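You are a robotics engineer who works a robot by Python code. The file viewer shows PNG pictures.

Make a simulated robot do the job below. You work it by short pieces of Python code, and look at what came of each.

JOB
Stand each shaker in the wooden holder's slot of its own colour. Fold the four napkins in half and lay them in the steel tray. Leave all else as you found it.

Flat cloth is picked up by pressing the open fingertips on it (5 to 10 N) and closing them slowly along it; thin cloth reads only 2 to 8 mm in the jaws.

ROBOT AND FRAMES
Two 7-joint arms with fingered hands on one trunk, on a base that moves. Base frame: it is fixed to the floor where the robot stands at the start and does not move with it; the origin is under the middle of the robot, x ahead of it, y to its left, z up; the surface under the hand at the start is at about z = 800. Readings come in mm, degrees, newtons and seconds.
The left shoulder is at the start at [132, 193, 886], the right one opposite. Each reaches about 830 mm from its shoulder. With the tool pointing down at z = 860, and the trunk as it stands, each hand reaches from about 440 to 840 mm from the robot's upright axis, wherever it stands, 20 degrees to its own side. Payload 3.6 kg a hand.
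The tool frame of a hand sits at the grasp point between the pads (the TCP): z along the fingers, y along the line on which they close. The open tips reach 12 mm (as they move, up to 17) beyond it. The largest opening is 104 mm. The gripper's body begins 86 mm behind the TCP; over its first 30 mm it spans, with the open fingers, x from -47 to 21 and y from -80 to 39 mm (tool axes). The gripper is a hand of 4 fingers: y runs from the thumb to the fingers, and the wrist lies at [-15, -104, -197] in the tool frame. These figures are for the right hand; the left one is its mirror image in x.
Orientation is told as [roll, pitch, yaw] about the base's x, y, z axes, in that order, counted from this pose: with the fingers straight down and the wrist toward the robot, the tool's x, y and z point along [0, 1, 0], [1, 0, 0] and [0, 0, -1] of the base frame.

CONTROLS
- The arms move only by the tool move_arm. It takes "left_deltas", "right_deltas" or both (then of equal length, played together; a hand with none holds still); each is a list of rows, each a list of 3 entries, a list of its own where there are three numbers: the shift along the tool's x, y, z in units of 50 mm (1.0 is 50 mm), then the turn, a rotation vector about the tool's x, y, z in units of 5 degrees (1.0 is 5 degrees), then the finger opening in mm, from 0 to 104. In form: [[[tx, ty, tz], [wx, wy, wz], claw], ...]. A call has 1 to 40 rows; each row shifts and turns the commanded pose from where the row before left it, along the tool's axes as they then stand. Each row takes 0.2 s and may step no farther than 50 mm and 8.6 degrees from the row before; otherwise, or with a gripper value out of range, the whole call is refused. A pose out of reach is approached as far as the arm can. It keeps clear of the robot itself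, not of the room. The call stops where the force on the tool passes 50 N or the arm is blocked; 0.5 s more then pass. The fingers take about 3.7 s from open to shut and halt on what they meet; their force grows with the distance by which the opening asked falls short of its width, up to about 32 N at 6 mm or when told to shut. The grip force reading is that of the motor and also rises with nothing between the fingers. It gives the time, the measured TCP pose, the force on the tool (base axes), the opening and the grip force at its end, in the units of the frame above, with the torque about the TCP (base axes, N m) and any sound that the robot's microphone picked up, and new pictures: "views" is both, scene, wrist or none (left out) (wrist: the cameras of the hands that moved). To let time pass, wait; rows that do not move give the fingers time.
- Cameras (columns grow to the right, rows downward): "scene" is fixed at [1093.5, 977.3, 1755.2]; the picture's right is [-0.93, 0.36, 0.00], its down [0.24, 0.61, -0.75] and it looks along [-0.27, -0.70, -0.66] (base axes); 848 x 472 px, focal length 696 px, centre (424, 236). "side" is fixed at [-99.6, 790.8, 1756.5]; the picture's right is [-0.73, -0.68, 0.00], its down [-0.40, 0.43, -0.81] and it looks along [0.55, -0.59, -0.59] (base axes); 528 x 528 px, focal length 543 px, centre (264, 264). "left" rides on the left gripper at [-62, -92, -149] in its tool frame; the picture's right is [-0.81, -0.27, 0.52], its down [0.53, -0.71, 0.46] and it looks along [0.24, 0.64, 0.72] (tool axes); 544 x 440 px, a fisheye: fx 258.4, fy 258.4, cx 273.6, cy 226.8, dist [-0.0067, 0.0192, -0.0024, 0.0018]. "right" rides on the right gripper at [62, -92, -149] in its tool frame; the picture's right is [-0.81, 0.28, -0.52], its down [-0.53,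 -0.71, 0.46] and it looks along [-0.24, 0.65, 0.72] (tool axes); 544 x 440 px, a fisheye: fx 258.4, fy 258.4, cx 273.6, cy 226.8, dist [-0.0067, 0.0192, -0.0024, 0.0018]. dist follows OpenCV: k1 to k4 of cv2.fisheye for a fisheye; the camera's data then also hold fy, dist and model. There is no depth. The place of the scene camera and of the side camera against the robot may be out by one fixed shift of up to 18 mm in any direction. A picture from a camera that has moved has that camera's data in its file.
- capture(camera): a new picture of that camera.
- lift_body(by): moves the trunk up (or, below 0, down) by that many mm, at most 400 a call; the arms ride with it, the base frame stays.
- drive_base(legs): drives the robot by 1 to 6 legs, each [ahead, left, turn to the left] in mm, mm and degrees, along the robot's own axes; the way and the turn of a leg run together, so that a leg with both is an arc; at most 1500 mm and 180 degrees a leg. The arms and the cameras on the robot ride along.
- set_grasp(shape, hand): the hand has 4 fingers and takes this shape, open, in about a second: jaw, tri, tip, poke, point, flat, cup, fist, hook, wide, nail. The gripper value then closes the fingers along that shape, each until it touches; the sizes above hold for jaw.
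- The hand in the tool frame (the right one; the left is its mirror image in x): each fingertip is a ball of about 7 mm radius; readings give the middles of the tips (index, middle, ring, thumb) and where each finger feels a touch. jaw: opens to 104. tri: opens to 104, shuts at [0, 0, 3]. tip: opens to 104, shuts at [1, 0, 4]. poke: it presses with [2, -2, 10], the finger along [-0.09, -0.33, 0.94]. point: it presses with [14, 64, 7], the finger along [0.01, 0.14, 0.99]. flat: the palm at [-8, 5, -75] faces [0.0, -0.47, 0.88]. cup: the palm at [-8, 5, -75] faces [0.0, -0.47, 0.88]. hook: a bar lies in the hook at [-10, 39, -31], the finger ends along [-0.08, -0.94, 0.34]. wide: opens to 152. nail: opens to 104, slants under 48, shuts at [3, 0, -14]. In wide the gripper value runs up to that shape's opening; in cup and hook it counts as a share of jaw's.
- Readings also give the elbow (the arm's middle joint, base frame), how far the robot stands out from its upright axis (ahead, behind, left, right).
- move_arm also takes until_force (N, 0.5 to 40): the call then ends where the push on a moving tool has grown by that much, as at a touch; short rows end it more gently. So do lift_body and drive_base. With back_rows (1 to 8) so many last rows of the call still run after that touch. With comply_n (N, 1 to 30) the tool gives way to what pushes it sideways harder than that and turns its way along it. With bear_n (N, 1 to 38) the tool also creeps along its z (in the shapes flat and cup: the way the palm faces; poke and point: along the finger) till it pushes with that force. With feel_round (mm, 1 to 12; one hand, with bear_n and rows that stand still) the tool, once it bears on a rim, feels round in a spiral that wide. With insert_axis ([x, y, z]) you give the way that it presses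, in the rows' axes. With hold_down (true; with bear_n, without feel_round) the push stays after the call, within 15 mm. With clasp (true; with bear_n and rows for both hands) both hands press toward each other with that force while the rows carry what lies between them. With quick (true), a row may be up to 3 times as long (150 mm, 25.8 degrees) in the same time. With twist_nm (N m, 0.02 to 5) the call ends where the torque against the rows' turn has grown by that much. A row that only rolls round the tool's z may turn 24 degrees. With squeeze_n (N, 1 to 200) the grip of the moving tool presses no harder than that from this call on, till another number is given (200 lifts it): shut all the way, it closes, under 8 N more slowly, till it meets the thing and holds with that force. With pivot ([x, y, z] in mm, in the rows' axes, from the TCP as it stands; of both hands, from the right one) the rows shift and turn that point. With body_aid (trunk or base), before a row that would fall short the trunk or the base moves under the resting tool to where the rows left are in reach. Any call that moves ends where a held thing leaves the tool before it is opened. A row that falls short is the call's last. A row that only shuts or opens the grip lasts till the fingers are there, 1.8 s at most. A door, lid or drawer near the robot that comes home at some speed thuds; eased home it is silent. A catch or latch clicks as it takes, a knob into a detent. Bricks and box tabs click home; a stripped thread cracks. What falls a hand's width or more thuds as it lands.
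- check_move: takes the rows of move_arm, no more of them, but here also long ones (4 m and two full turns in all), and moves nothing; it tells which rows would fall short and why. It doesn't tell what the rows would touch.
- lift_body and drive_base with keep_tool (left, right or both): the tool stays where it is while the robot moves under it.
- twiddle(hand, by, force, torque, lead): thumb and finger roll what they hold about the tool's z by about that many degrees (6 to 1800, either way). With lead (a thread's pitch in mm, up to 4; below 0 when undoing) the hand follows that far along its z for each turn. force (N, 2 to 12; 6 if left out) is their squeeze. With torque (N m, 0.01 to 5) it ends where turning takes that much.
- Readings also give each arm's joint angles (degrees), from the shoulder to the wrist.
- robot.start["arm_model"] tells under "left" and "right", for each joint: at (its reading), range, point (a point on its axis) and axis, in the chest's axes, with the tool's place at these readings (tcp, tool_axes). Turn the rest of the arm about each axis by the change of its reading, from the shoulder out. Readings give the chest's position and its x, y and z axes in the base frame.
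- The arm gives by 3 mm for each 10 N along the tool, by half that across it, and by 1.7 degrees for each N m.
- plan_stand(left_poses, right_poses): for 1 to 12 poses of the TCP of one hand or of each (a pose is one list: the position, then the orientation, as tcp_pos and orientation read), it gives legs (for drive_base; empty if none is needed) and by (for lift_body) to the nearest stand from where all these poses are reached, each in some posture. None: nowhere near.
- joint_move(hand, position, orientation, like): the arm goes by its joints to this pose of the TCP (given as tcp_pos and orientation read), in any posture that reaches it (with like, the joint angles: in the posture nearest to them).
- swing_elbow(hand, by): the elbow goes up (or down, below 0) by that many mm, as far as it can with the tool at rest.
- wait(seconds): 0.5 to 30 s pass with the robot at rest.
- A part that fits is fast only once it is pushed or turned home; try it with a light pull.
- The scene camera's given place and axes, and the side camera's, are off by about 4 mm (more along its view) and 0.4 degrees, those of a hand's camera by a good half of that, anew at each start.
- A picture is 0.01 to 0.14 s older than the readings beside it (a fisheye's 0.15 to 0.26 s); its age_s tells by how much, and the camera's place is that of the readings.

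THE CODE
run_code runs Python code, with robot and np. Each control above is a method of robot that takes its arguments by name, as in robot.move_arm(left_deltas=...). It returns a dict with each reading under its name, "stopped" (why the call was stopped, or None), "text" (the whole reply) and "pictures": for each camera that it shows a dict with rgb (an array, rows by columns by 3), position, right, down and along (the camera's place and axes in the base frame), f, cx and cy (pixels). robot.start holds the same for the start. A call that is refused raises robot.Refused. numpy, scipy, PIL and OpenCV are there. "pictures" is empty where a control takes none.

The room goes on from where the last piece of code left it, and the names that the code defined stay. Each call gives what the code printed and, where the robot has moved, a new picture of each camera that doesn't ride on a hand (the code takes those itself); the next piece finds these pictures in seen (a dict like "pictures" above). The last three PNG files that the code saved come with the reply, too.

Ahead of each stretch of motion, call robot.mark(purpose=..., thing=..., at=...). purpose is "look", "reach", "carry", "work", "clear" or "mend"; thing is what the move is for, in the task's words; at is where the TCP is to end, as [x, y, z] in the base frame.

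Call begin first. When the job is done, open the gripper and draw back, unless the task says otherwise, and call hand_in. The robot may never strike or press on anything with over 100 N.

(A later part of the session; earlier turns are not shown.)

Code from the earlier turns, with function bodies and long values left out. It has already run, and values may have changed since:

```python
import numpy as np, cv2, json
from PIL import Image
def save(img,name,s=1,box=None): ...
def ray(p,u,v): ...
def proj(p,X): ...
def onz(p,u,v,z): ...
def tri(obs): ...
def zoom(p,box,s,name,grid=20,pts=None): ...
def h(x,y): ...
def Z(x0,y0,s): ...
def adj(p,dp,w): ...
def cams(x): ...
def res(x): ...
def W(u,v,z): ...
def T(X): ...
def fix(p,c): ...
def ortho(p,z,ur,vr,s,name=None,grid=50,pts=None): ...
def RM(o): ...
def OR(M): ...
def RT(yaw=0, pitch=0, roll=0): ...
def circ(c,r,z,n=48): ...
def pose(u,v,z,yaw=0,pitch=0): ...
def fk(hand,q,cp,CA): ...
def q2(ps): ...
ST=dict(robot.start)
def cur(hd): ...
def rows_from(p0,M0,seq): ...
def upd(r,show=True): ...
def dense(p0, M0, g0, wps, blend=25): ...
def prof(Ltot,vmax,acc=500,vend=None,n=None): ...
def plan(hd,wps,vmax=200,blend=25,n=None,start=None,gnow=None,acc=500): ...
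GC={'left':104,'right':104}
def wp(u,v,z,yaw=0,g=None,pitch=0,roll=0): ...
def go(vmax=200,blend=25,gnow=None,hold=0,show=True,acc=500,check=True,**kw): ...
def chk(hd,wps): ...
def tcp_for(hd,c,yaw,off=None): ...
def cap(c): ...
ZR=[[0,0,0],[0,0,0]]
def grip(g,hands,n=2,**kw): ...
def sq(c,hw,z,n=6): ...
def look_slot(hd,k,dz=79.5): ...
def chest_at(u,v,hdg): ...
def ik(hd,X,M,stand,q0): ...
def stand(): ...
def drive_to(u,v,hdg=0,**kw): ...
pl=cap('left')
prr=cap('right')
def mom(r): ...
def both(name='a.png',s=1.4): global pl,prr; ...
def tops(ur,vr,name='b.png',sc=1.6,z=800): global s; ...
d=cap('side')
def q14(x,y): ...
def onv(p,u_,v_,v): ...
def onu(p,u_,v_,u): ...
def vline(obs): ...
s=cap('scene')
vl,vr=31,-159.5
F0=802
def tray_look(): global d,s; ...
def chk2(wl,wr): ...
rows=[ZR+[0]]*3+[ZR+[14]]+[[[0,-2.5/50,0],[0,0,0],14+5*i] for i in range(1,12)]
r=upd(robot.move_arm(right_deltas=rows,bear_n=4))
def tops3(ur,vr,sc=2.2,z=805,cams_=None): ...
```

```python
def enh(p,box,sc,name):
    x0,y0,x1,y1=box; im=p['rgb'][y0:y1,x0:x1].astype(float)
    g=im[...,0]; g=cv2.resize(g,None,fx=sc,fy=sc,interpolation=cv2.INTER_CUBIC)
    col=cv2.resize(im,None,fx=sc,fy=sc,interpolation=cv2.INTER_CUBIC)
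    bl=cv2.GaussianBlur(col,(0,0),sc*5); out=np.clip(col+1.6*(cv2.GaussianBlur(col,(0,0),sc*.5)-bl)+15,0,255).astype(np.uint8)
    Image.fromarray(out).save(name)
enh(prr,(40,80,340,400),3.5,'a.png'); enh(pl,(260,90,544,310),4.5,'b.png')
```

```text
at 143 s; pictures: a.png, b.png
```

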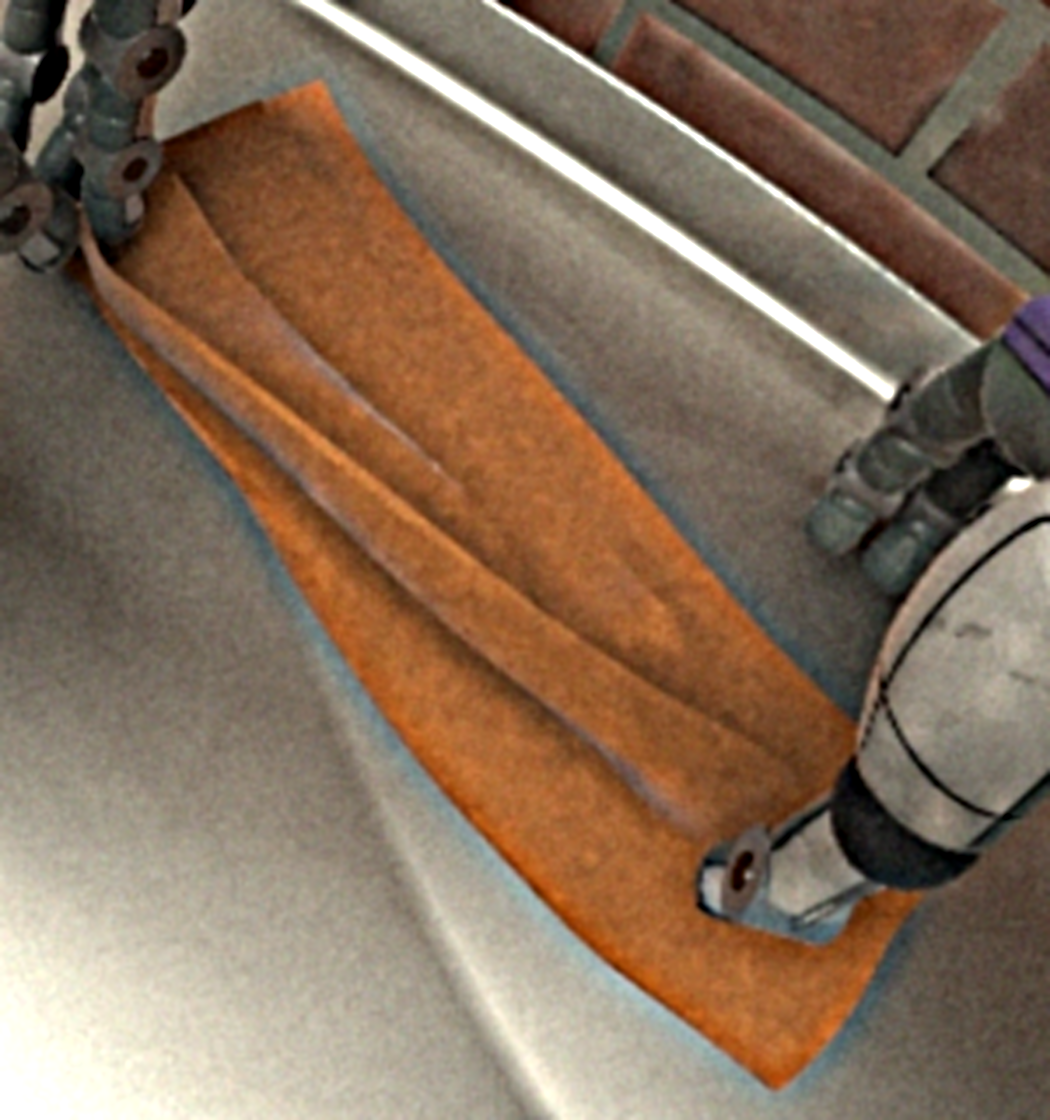

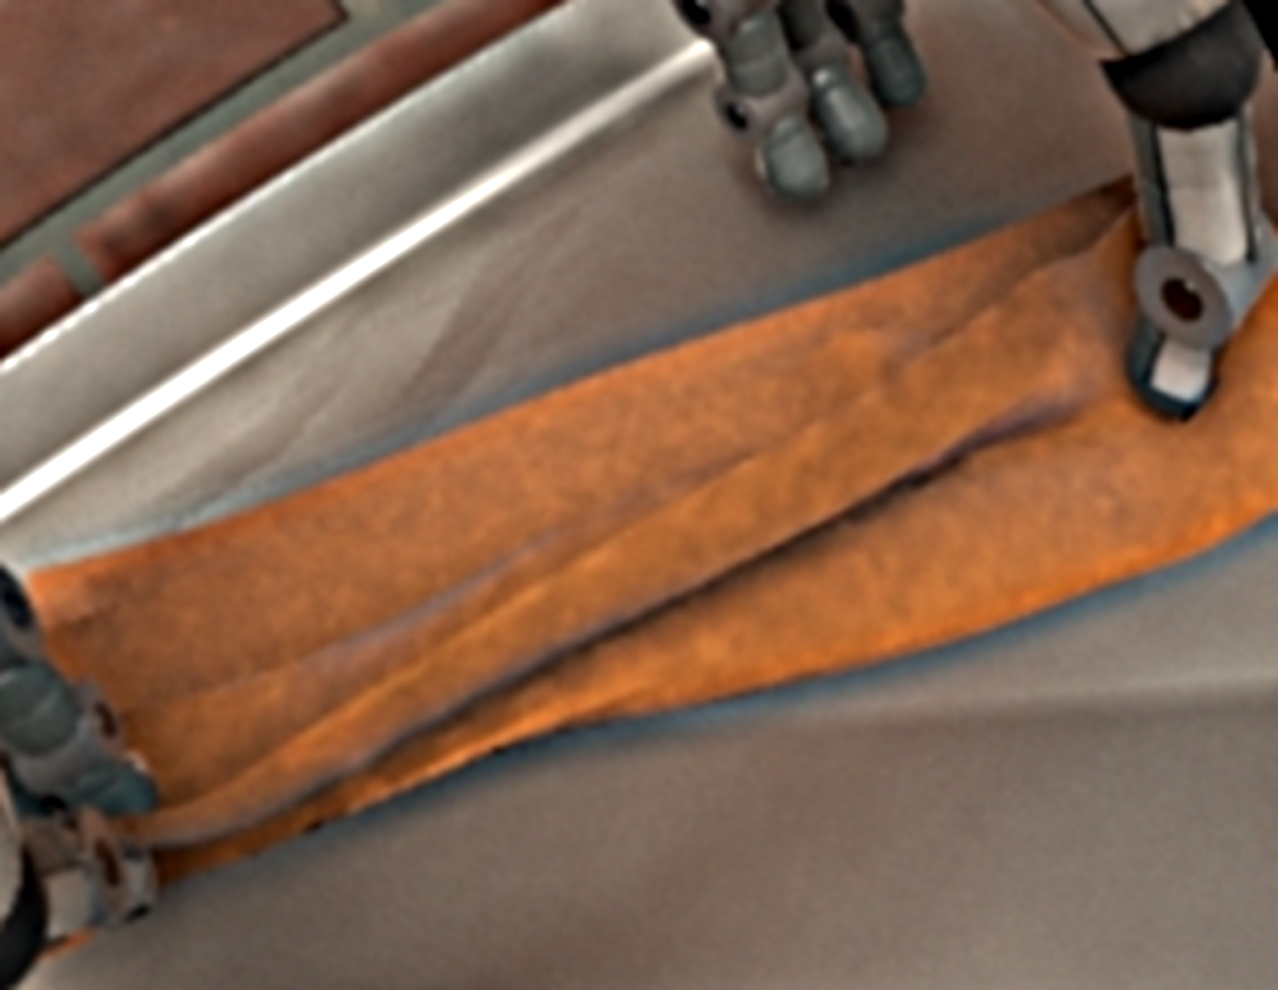

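```python
yw=-8; fc=np.array([959.5,-148]); ey=np.array([np.cos(np.radians(yw)),np.sin(np.radians(yw))]); ex=np.array([-ey[1],ey[0]])
c=fc-23.5*ey+2.5*ex
robot.mark(purpose='mend',thing='orange napkin',at=[float(a) for a in W(*c,816)])
c0=T(ST['right_tcp_pos'])
r=go(right=[wp(c0[0],c0[1],836,0,66,-1),wp(*c,836,yw,33,-.3),wp(*c,820,yw,33,-.3)],vmax=35,blend=10)
r=upd(robot.move_arm(right_deltas=[ZR+[33]]*6,bear_n=7)); mom(r)
tray_look()
```

```text
t 145.7 stopped: None
  left T [946.1  30.5 822.7] rpy [ -0.3 -10.1   0.1] w 0.0 gf 30.1 F [ 0.1 -0.4  0.9] q [123, 32, -93, 92, 43, -65, 72] el [ 639.  280. 1021.]
  right T [ 936.3 -142.5  818.2] rpy [ 0.1 -0.5 -7.7] w 31.2 gf 0.0 F [0.5 0.4 1.7] q [118, 28, -81, 85, -132, 78, -113] el [ 646.5 -367.1  998. ]
t 147.1 stopped: None
  left T [945.9  30.5 822.7] rpy [ -0.3 -10.1   0.1] w 0.0 gf 29.6 F [ 0.3 -0.4  1. ] q [123, 32, -93, 92, 43, -65, 72] el [ 639.  280. 1021.]
  right T [ 936.8 -142.7  818.1] rpy [ 0.1 -0.3 -7.7] w 31.5 gf 0.0 F [0.4 0.3 5.8] q [118, 28, -81, 85, -132, 78, -114] el [ 646.5 -367.1  998. ]
   left Fz 1.0 Mu,Mv [0.059, 0.098] touch None tips [[-7.6, 4.9, 5.1], [9.6, 4.3, 3.2], [28.0, 0.9, 0.0], [-0.2, -7.1, 0.9]]
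   right Fz 5.8 Mu,Mv [-0.017, 0.154] touch None tips [[6.4, 22.9, 4.4], [-11.9, 23.9, 3.2], [-27.5, 24.3, -0.8], [-0.1, -24.3, 3.3]]
at 147 s; pictures: scene, side, a.png, c.png, b.png
```

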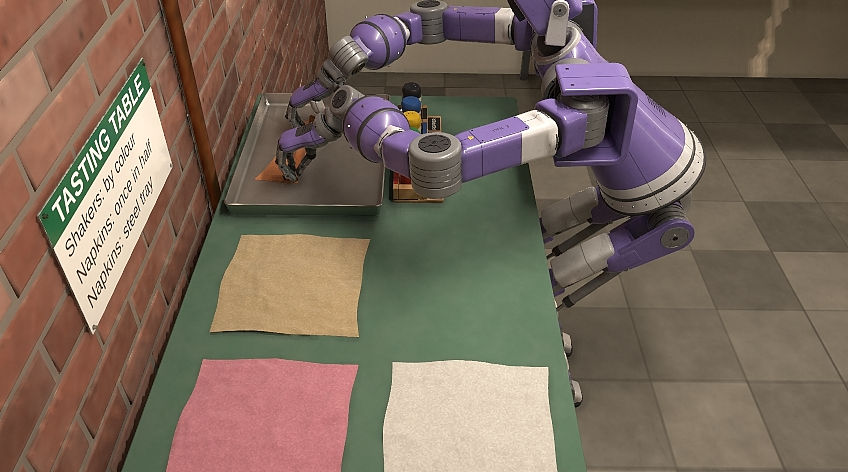

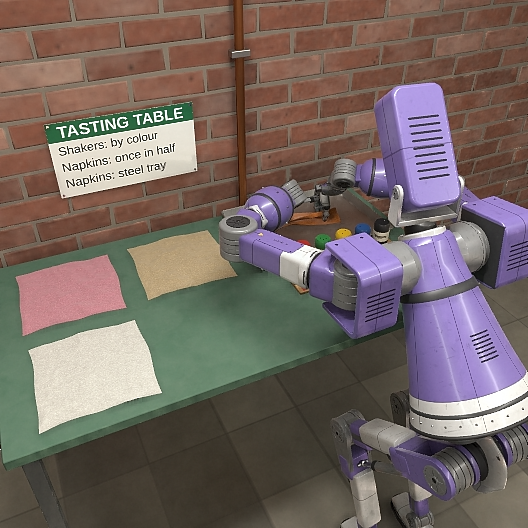

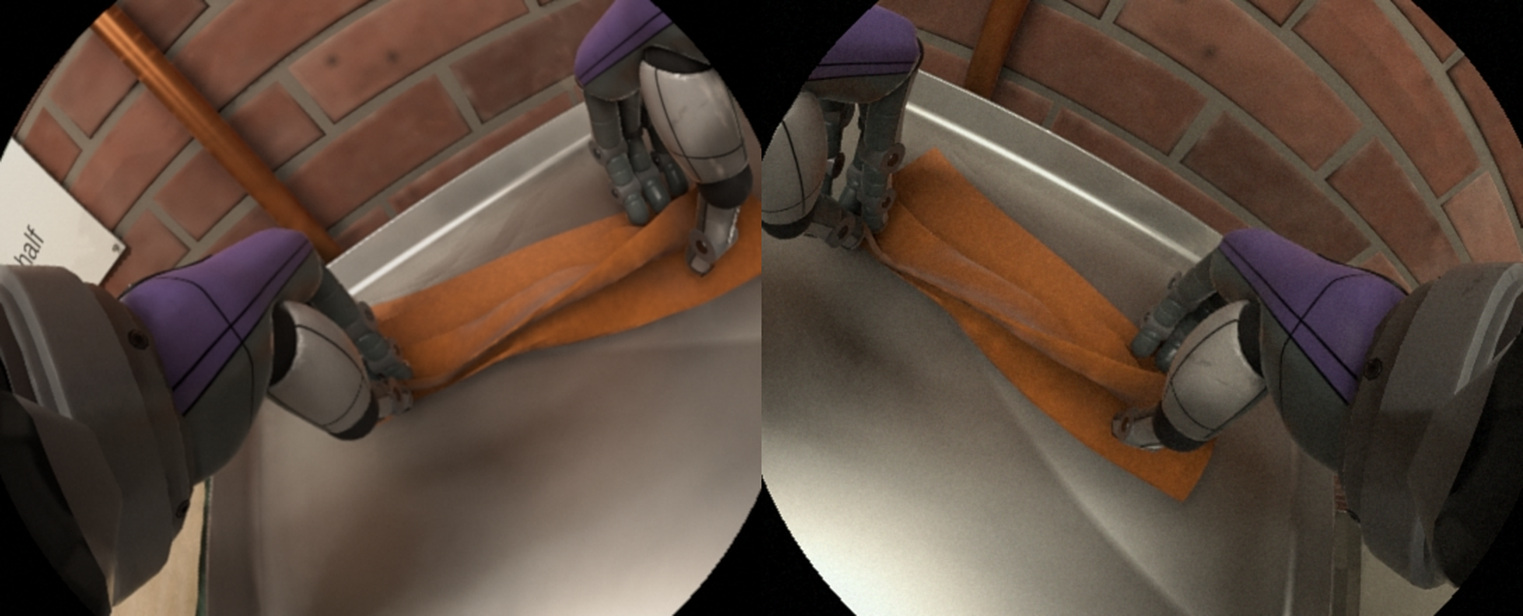

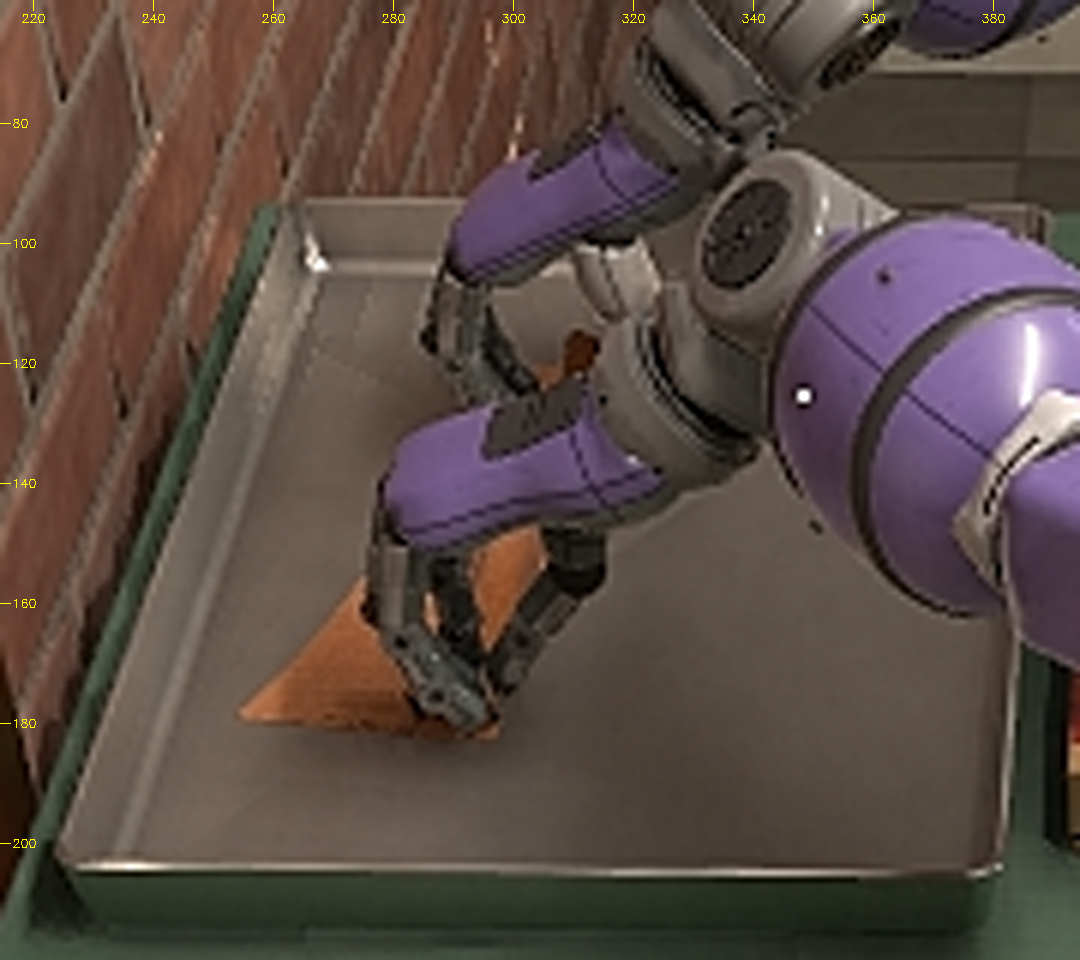

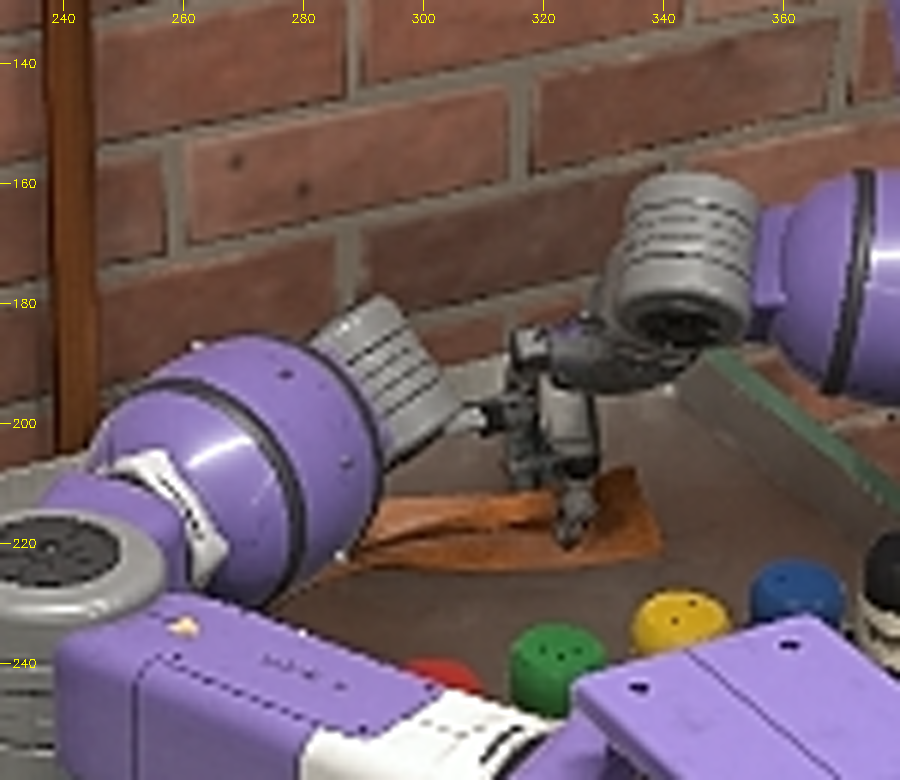

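```python
rows=[[[0,0,0],[0.7/5,0,0],33]]*3+[ZR+[33]]*3
r=upd(robot.move_arm(right_deltas=rows,bear_n=8)); mom(r)
```

```text
t 148.7 stopped: None
  left T [945.7  30.6 822.9] rpy [ -0.4 -10.1   0.1] w 0.0 gf 29.8 F [ 0.2 -0.3  0.9] q [123, 32, -93, 92, 43, -65, 72] el [ 639.  280. 1021.]
  right T [ 936.9 -142.7  817.3] rpy [ 0.1  1.3 -7.7] w 34.6 gf 0.0 F [ 0.2 -0.   8.4] q [118, 27, -81, 83, -130, 78, -115] el [ 648.2 -363.2  999. ]
   left Fz 0.9 Mu,Mv [0.053, 0.085] touch None tips [[-7.6, 4.9, 5.1], [9.6, 4.3, 3.2], [28.0, 0.9, 0.0], [-0.2, -7.1, 0.9]]
   right Fz 8.4 Mu,Mv [-0.014, -0.102] touch None tips [[6.4, 22.9, 4.4], [-11.9, 23.9, 3.2], [-27.5, 24.3, -0.8], [-0.5, -26.3, 3.0]]
at 149 s; pictures: scene, side
```

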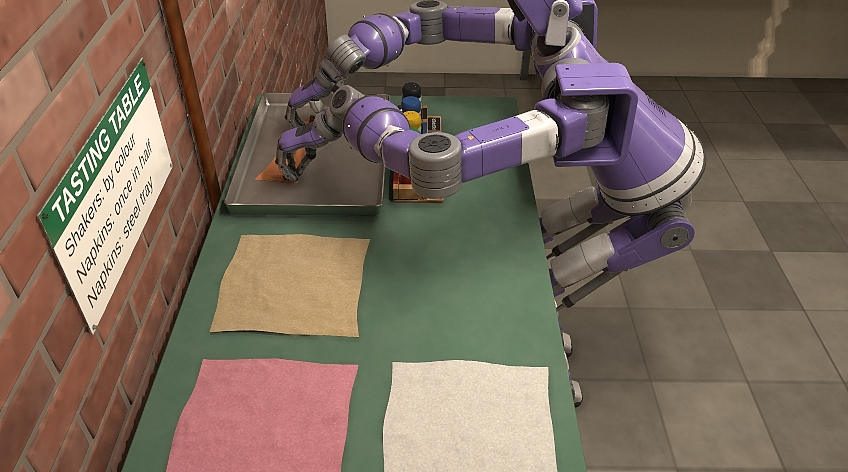

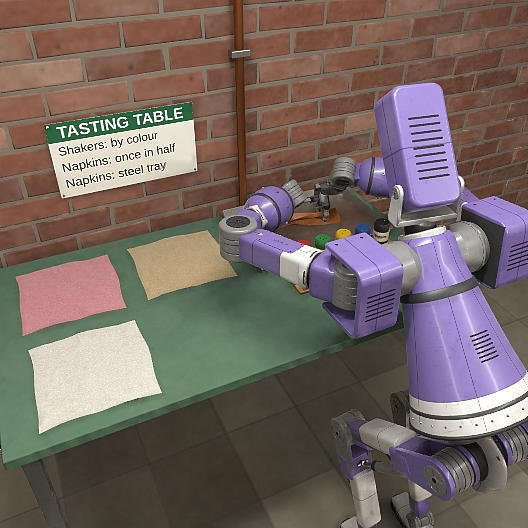

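```python
rows=[[[0,-2.4/50,0],[-0.13/5,0,0],33+5*i] for i in range(1,11)]+[ZR+[83]]
r=upd(robot.move_arm(right_deltas=rows,bear_n=8)); mom(r); GC['right']=83
tray_look()
```

```text
t 151.4 stopped: None
  left T [945.8  30.5 822.9] rpy [ -0.3 -10.1   0.1] w 0.0 gf 30.2 F [ 0.2 -0.5  1. ] q [123, 32, -93, 92, 43, -65, 72] el [ 639.9  280.4 1021. ]
  right T [ 913.3 -138.8  816. ] rpy [ 0.  -0.5 -8. ] w 84.9 gf 0.1 F [ 0.3 -0.2  7.1] q [117, 30, -82, 92, -133, 81, -109] el [ 642.5 -376.1  995. ]
   left Fz 1.0 Mu,Mv [0.059, 0.098] touch None tips [[-7.6, 4.9, 5.1], [9.6, 4.3, 3.2], [28.0, 0.9, 0.0], [-0.2, -7.1, 0.9]]
   right Fz 7.1 Mu,Mv [-0.156, -0.372] touch None tips [[5.9, 47.9, 4.4], [-11.5, 53.7, 3.2], [-28.3, 48.5, 0.4], [0.6, -49.5, 2.8]]
at 151 s; pictures: scene, side, a.png, c.png, b.png
```

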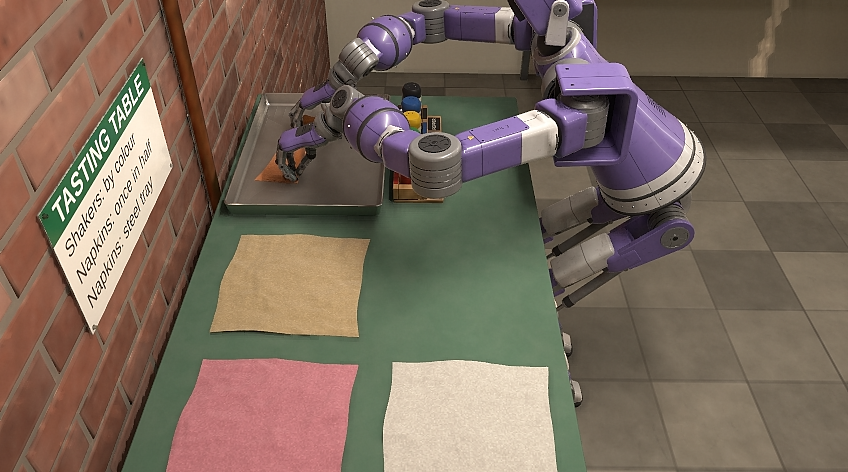

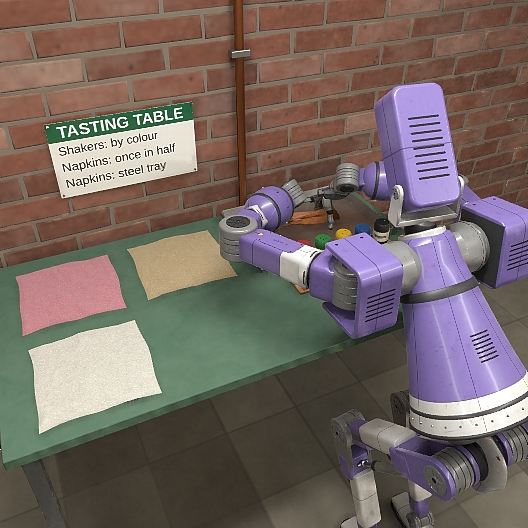

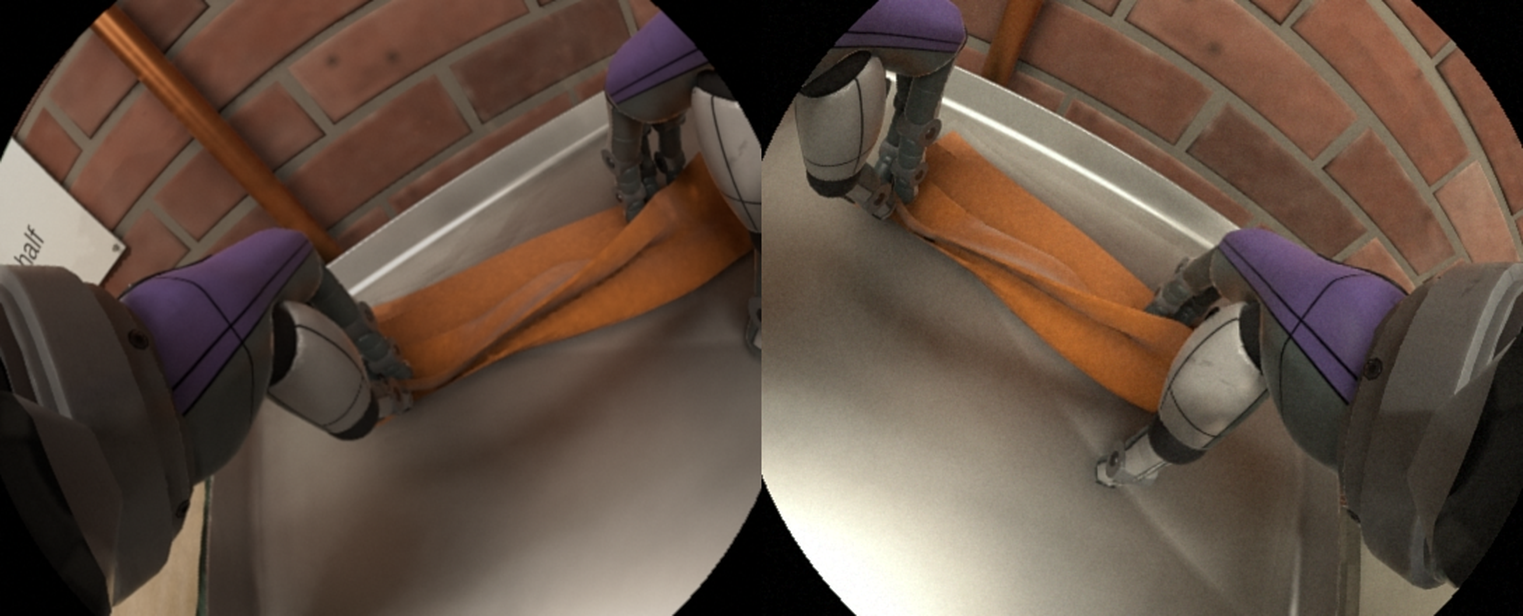

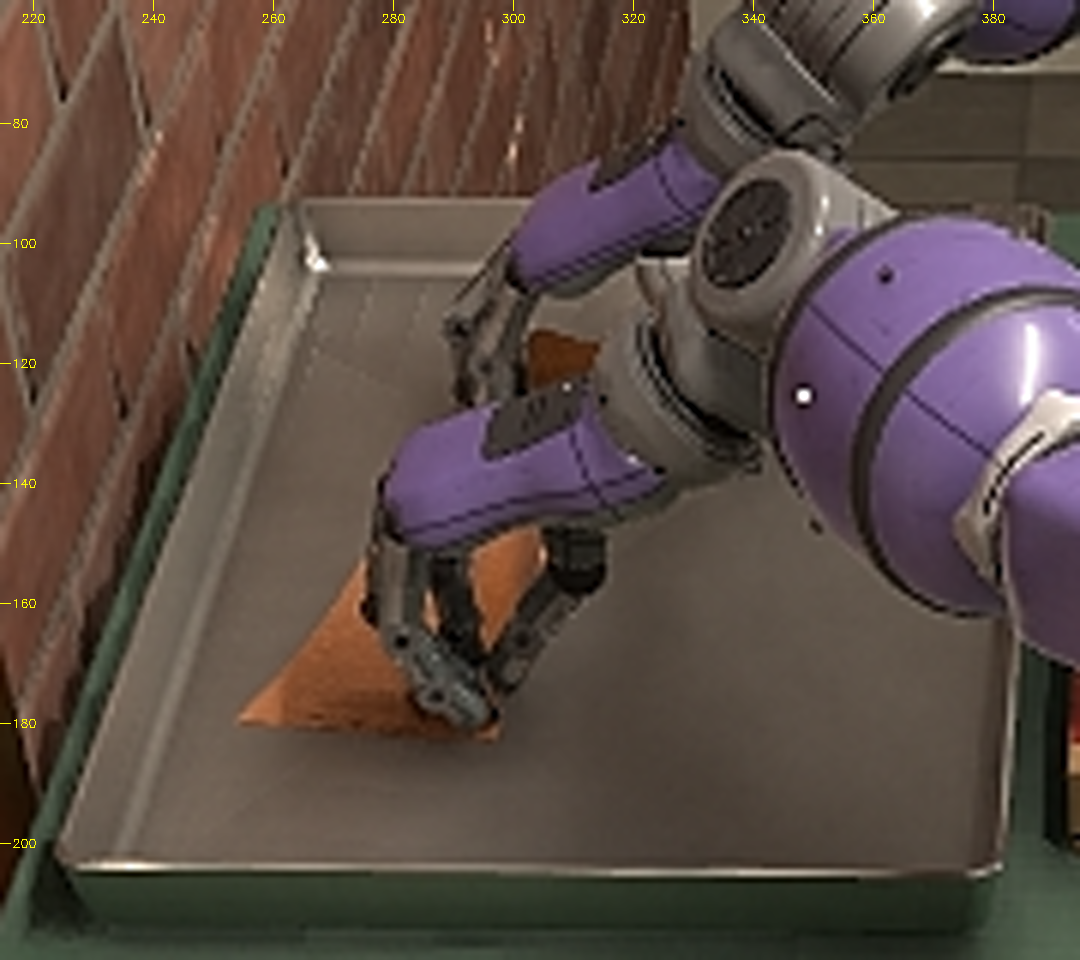

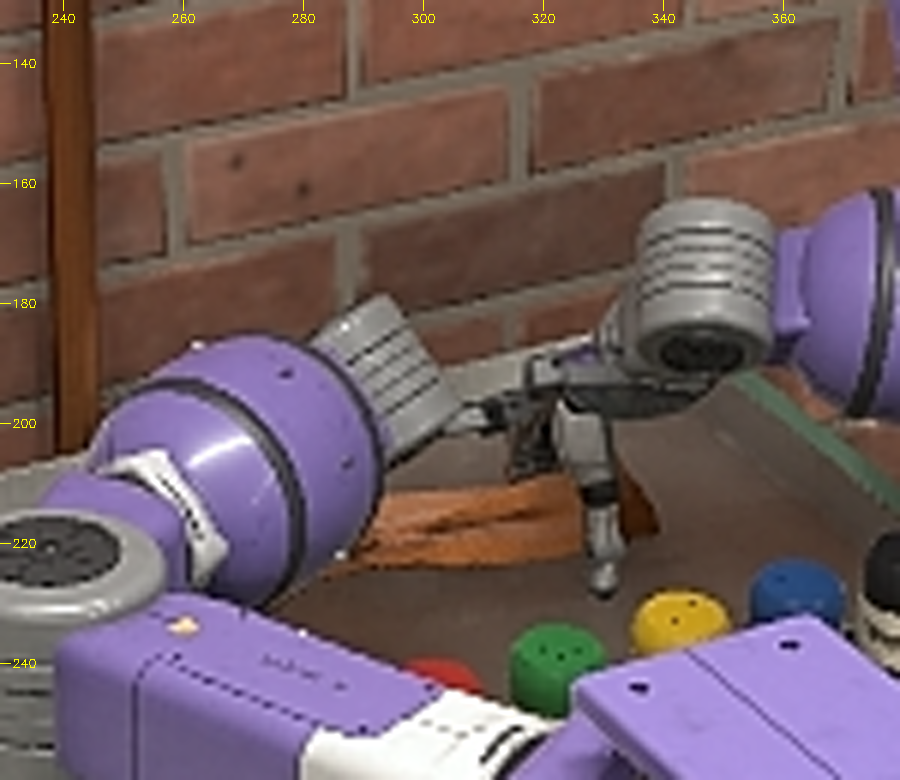

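```python
enh(prr,(70,80,340,330),4,'a.png'); enh(pl,(260,90,544,310),4.5,'b.png')
```

```text
at 151 s; pictures: a.png, b.png
```

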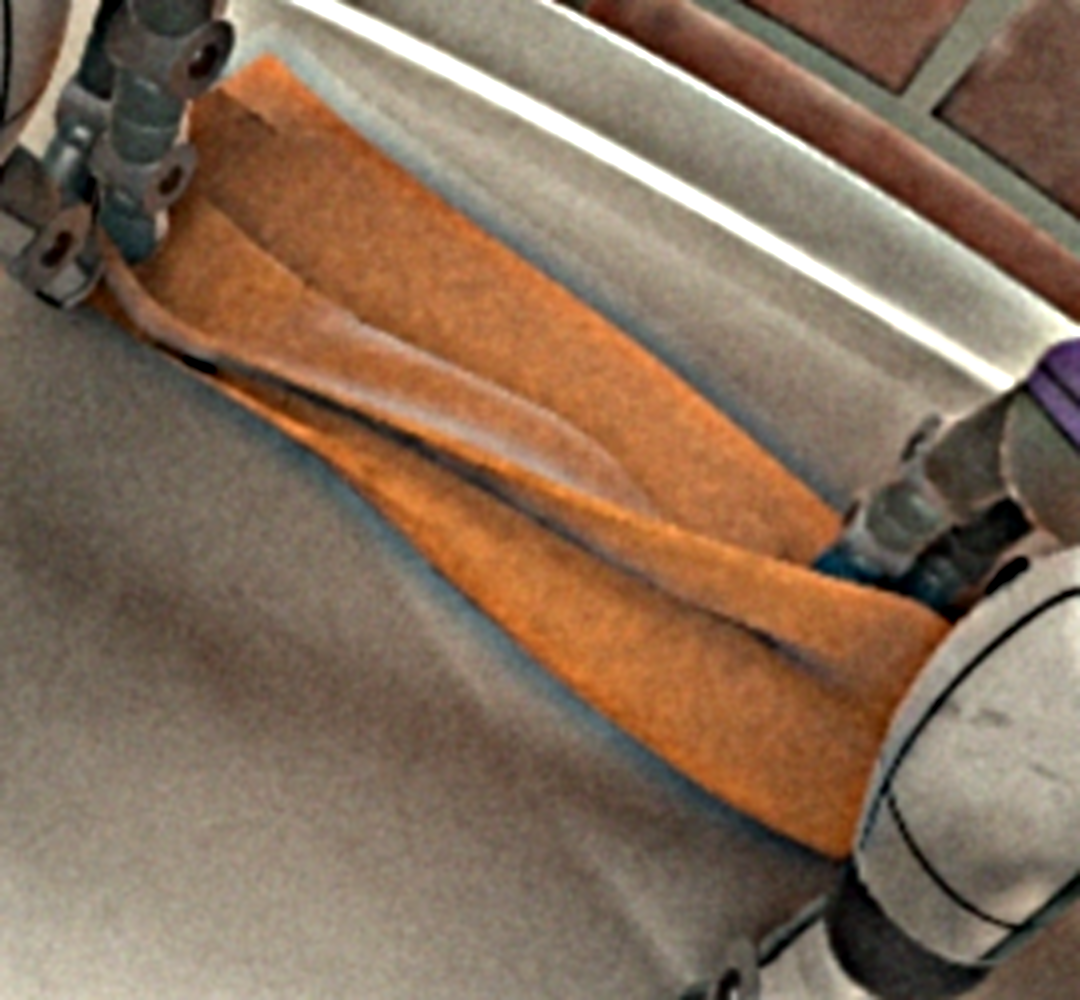

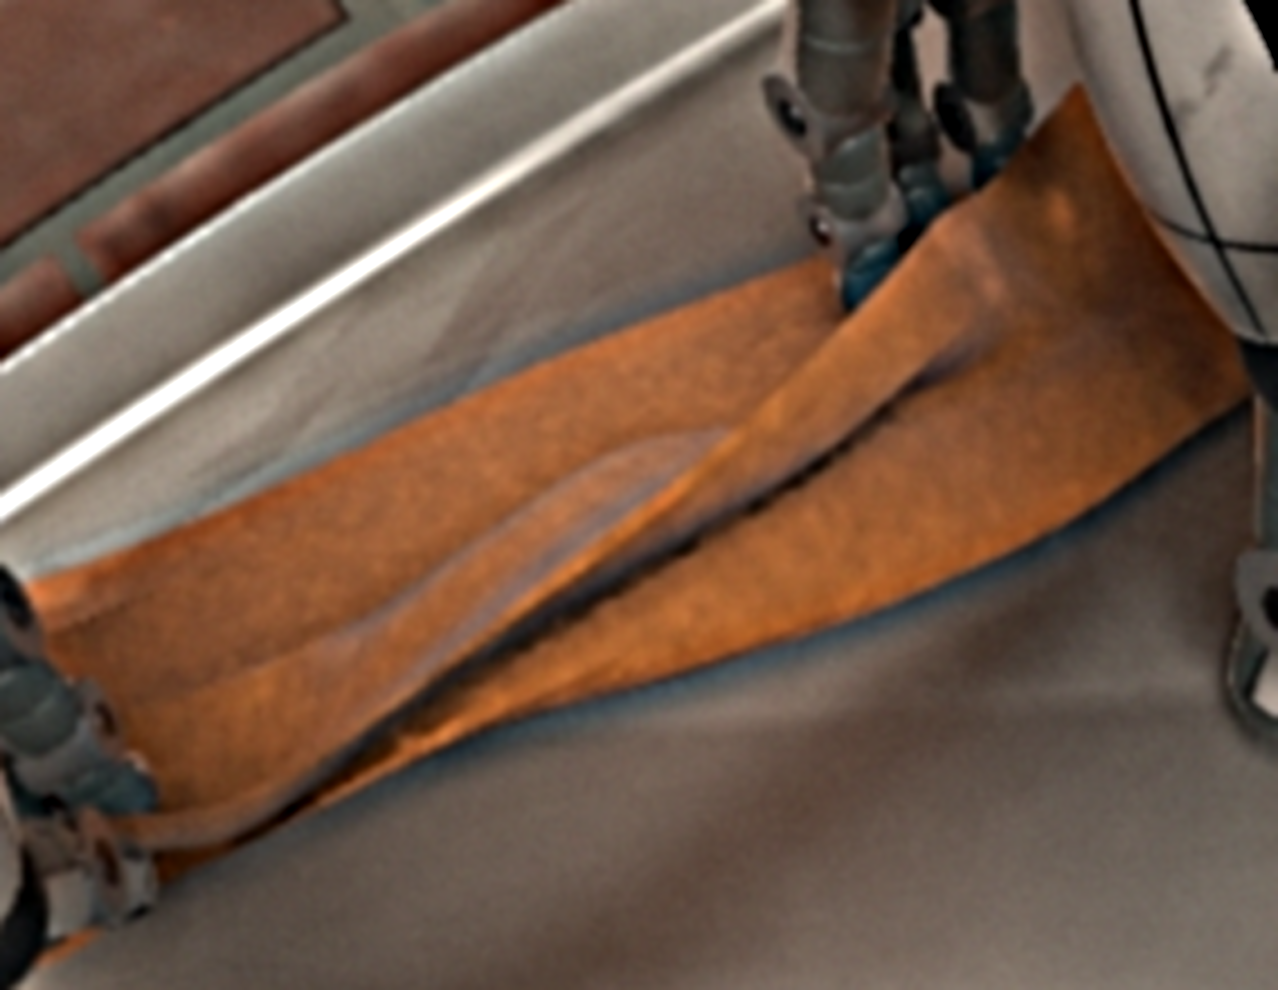

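```python
def curve_tri(p1,c1,p2,c2):
    c2=np.array(c2); t=np.linspace(0,len(c2)-1,300); C=np.stack([np.interp(t,np.arange(len(c2)),c2[:,k]) for k in(0,1)],1)
    R2=[ray(p2,*c) for c in C]
    for c in c1:
        o,dd=ray(p1,*c); best=min(range(len(R2)),key=lambda i:abs((R2[i][0]-o)@np.cross(dd,R2[i][1]))/np.linalg.norm(np.cross(dd,R2[i][1])))
        X,e=tri([(p1,*c),(p2,*C[best])]); print(T(X),e,best)
zl=Z(260,90,4.5); zr=Z(70,80,4)
cl_=[zl(*a) for a in[(500,610),(620,520),(740,428),(850,318),(940,215),(1000,170)]]
cr_=[zr(*a) for a in[(220,352),(400,425),(550,480),(680,525),(820,568),(900,592),(950,622)]]
curve_tri(pl,cl_,prr,cr_)
print(T(tri([(pl,*zl(1080,88)),(s,305,114.5)])[0]),tri([(pl,*zl(1080,88)),(s,305,114.5)])[1])
for p_,c in((d,Z(230,130,6)(560,478)),): 
    o,dd=ray(p_,*c)
    for z in(815,825,835): print(z,T(onz(p_,*c,z)))
```

```text
[886.5 -37.1 887.7] [[-0.0, 0.1], [0.1, -0.0]] 0
[891.9 -50.  882.5] [[-0.1, 0.1], [0.1, 0.0]] 37
[1025.5 -132.8  732.2] [[-0.2, 0.2], [0.3, 0.1]] 159
[911.  -89.8 866.3] [[-0.1, 0.1], [0.1, 0.0]] 150
[869.4 -66.6 913.5] [[-0.0, 0.1], [0.1, 0.0]] 90
[ 939.2 -145.2  842.8] [[-0.1, 0.2], [0.2, 0.1]] 288
[ 958.5 -190.7  827.9] [[0.2, 0.1], [-0.0, -0.0]]
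815 [ 963.8 -158.   815. ]
825 [ 949.4 -148.8  825. ]
835 [ 935.1 -139.6  835. ]
at 151 s; pictures: none, as the robot has not moved
```

```python
robot.mark(purpose='mend',thing='orange napkin',at=[float(a) for a in W(947,-160,821)])
c0=T(ST['right_tcp_pos'])
r=go(right=[wp(c0[0]+3,c0[1],832,-8,75,0),wp(946,-160,833,3,34,0),wp(946,-160,821.5,3,32,0)],vmax=32,blend=10); mom(r)
tray_look()
```

```text
t 154.9 stopped: None
  left T [946.1  30.6 822.7] rpy [ -0.4 -10.1   0.1] w 0.0 gf 30.1 F [ 0.2 -0.6  0.8] q [123, 32, -93, 92, 43, -65, 72] el [ 639.  280. 1021.]
  right T [ 945.1 -160.5  817.9] rpy [-0.1  1.1  3.1] w 31.2 gf 0.1 F [0.3 0.6 1.9] q [118, 31, -80, 82, -125, 70, -129] el [ 639.6 -382.6  999. ]
   left Fz 0.8 Mu,Mv [0.075, 0.083] touch None tips [[-7.6, 4.9, 5.1], [9.6, 4.3, 3.2], [28.0, 0.9, 0.0], [-0.2, -7.1, 0.9]]
   right Fz 1.9 Mu,Mv [-0.061, 0.019] touch None tips [[5.8, 23.3, 4.6], [-10.7, 22.6, 4.1], [-27.3, 24.1, -0.4], [0.0, -22.1, 3.6]]
at 155 s; pictures: scene, side, a.png, c.png, b.png
```

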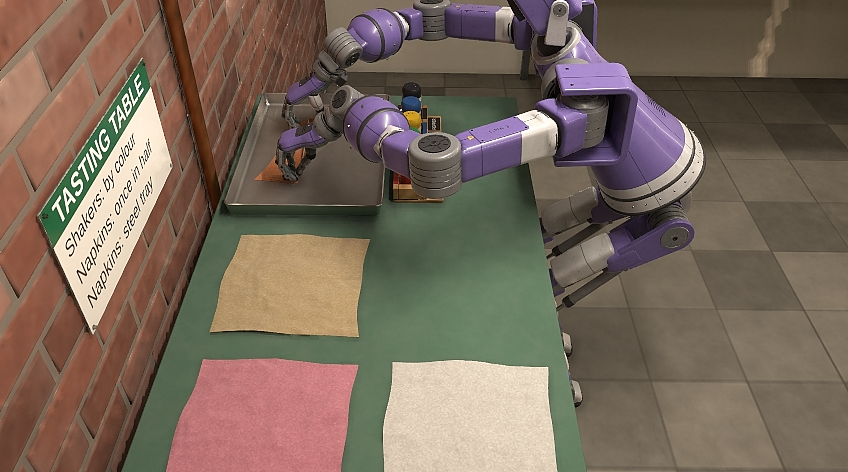

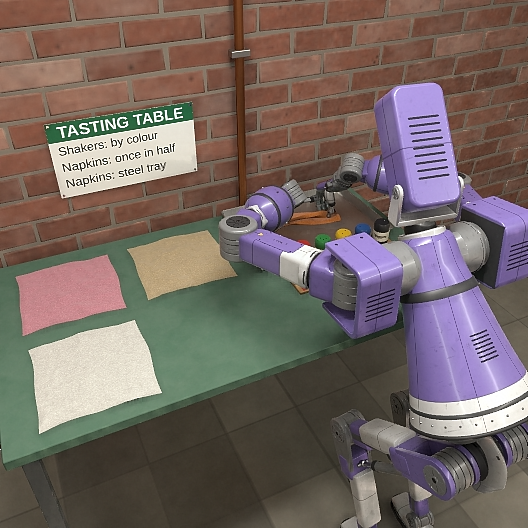

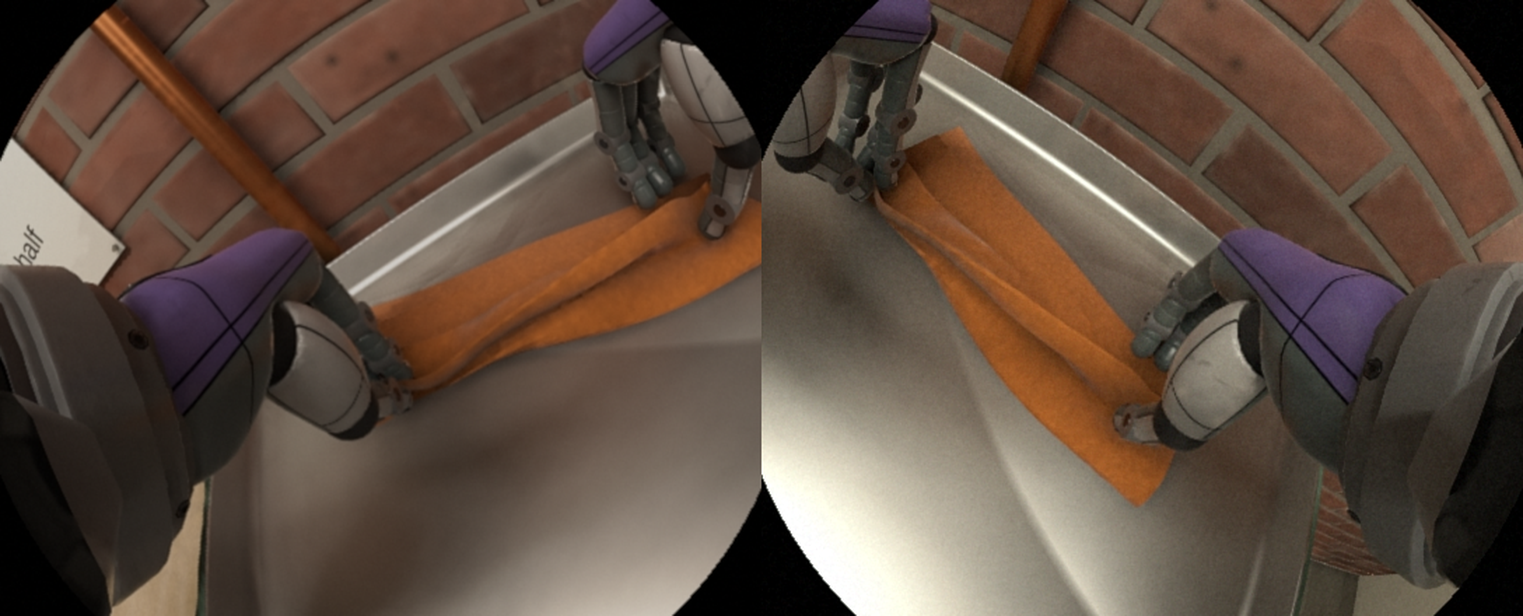

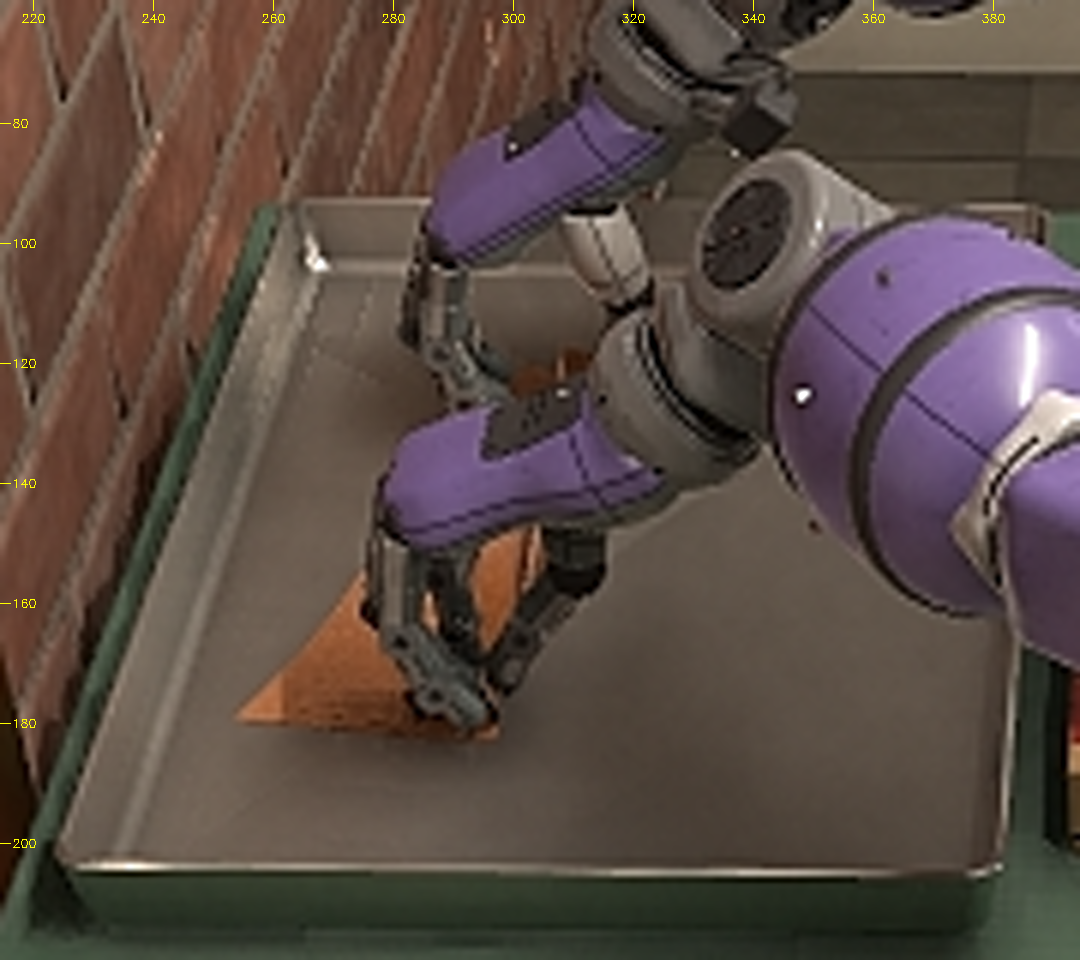

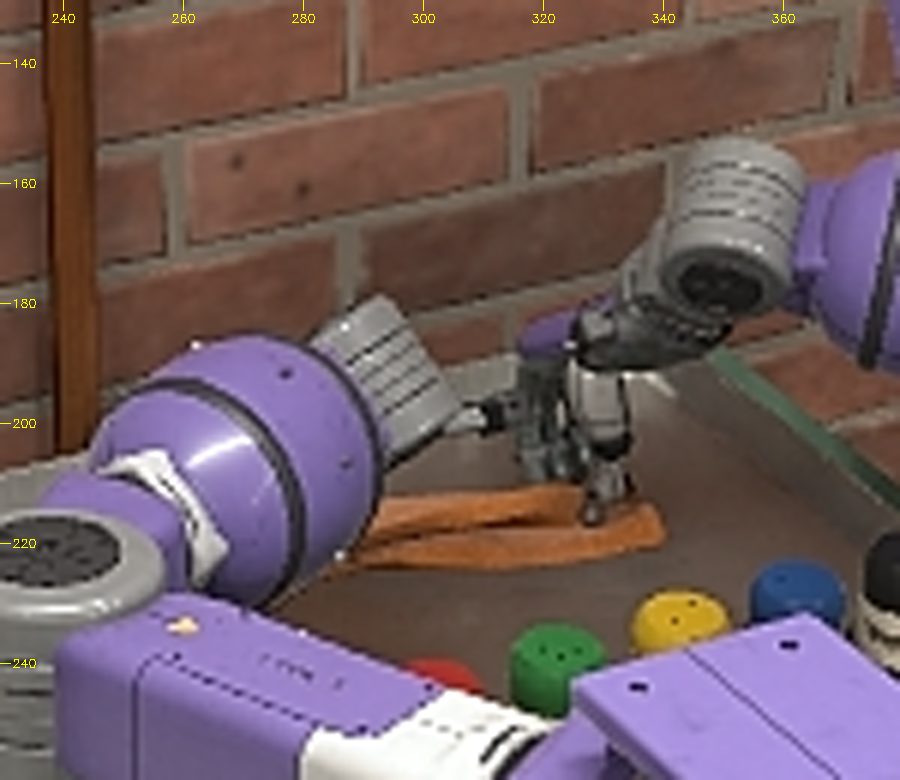

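```python
rows=[[[0,-1/50,-3/50],[-.8/5,0,0],32],ZR+[32],ZR+[0],ZR+[0]]
r=upd(robot.move_arm(right_deltas=rows,squeeze_n=200)); mom(r); GC['right']=0
tray_look()
```

```text
t 157.7 stopped: None
  left T [946.1  30.5 822.6] rpy [ -0.3 -10.1   0.1] w 0.0 gf 30.0 F [ 0.4 -0.5  0.8] q [123, 32, -93, 92, 43, -65, 72] el [ 639.9  280.4 1021. ]
  right T [ 944.3 -160.4  819.8] rpy [-0.1  0.4  3.2] w 0.0 gf 31.7 F [ 0.2 -0.   1.4] q [118, 31, -80, 83, -126, 70, -128] el [ 638.5 -385.2  999. ]
   left Fz 0.8 Mu,Mv [0.068, 0.101] touch None tips [[-7.6, 4.9, 5.1], [9.6, 4.3, 3.2], [28.0, 0.9, 0.0], [-0.2, -7.1, 0.9]]
   right Fz 1.4 Mu,Mv [-0.04, 0.049] touch None tips [[5.9, 5.4, 5.6], [-9.9, 2.7, 5.1], [-27.1, 0.9, 0.9], [0.0, -5.9, 3.7]]
at 158 s; pictures: scene, side, a.png, c.png, b.png
```

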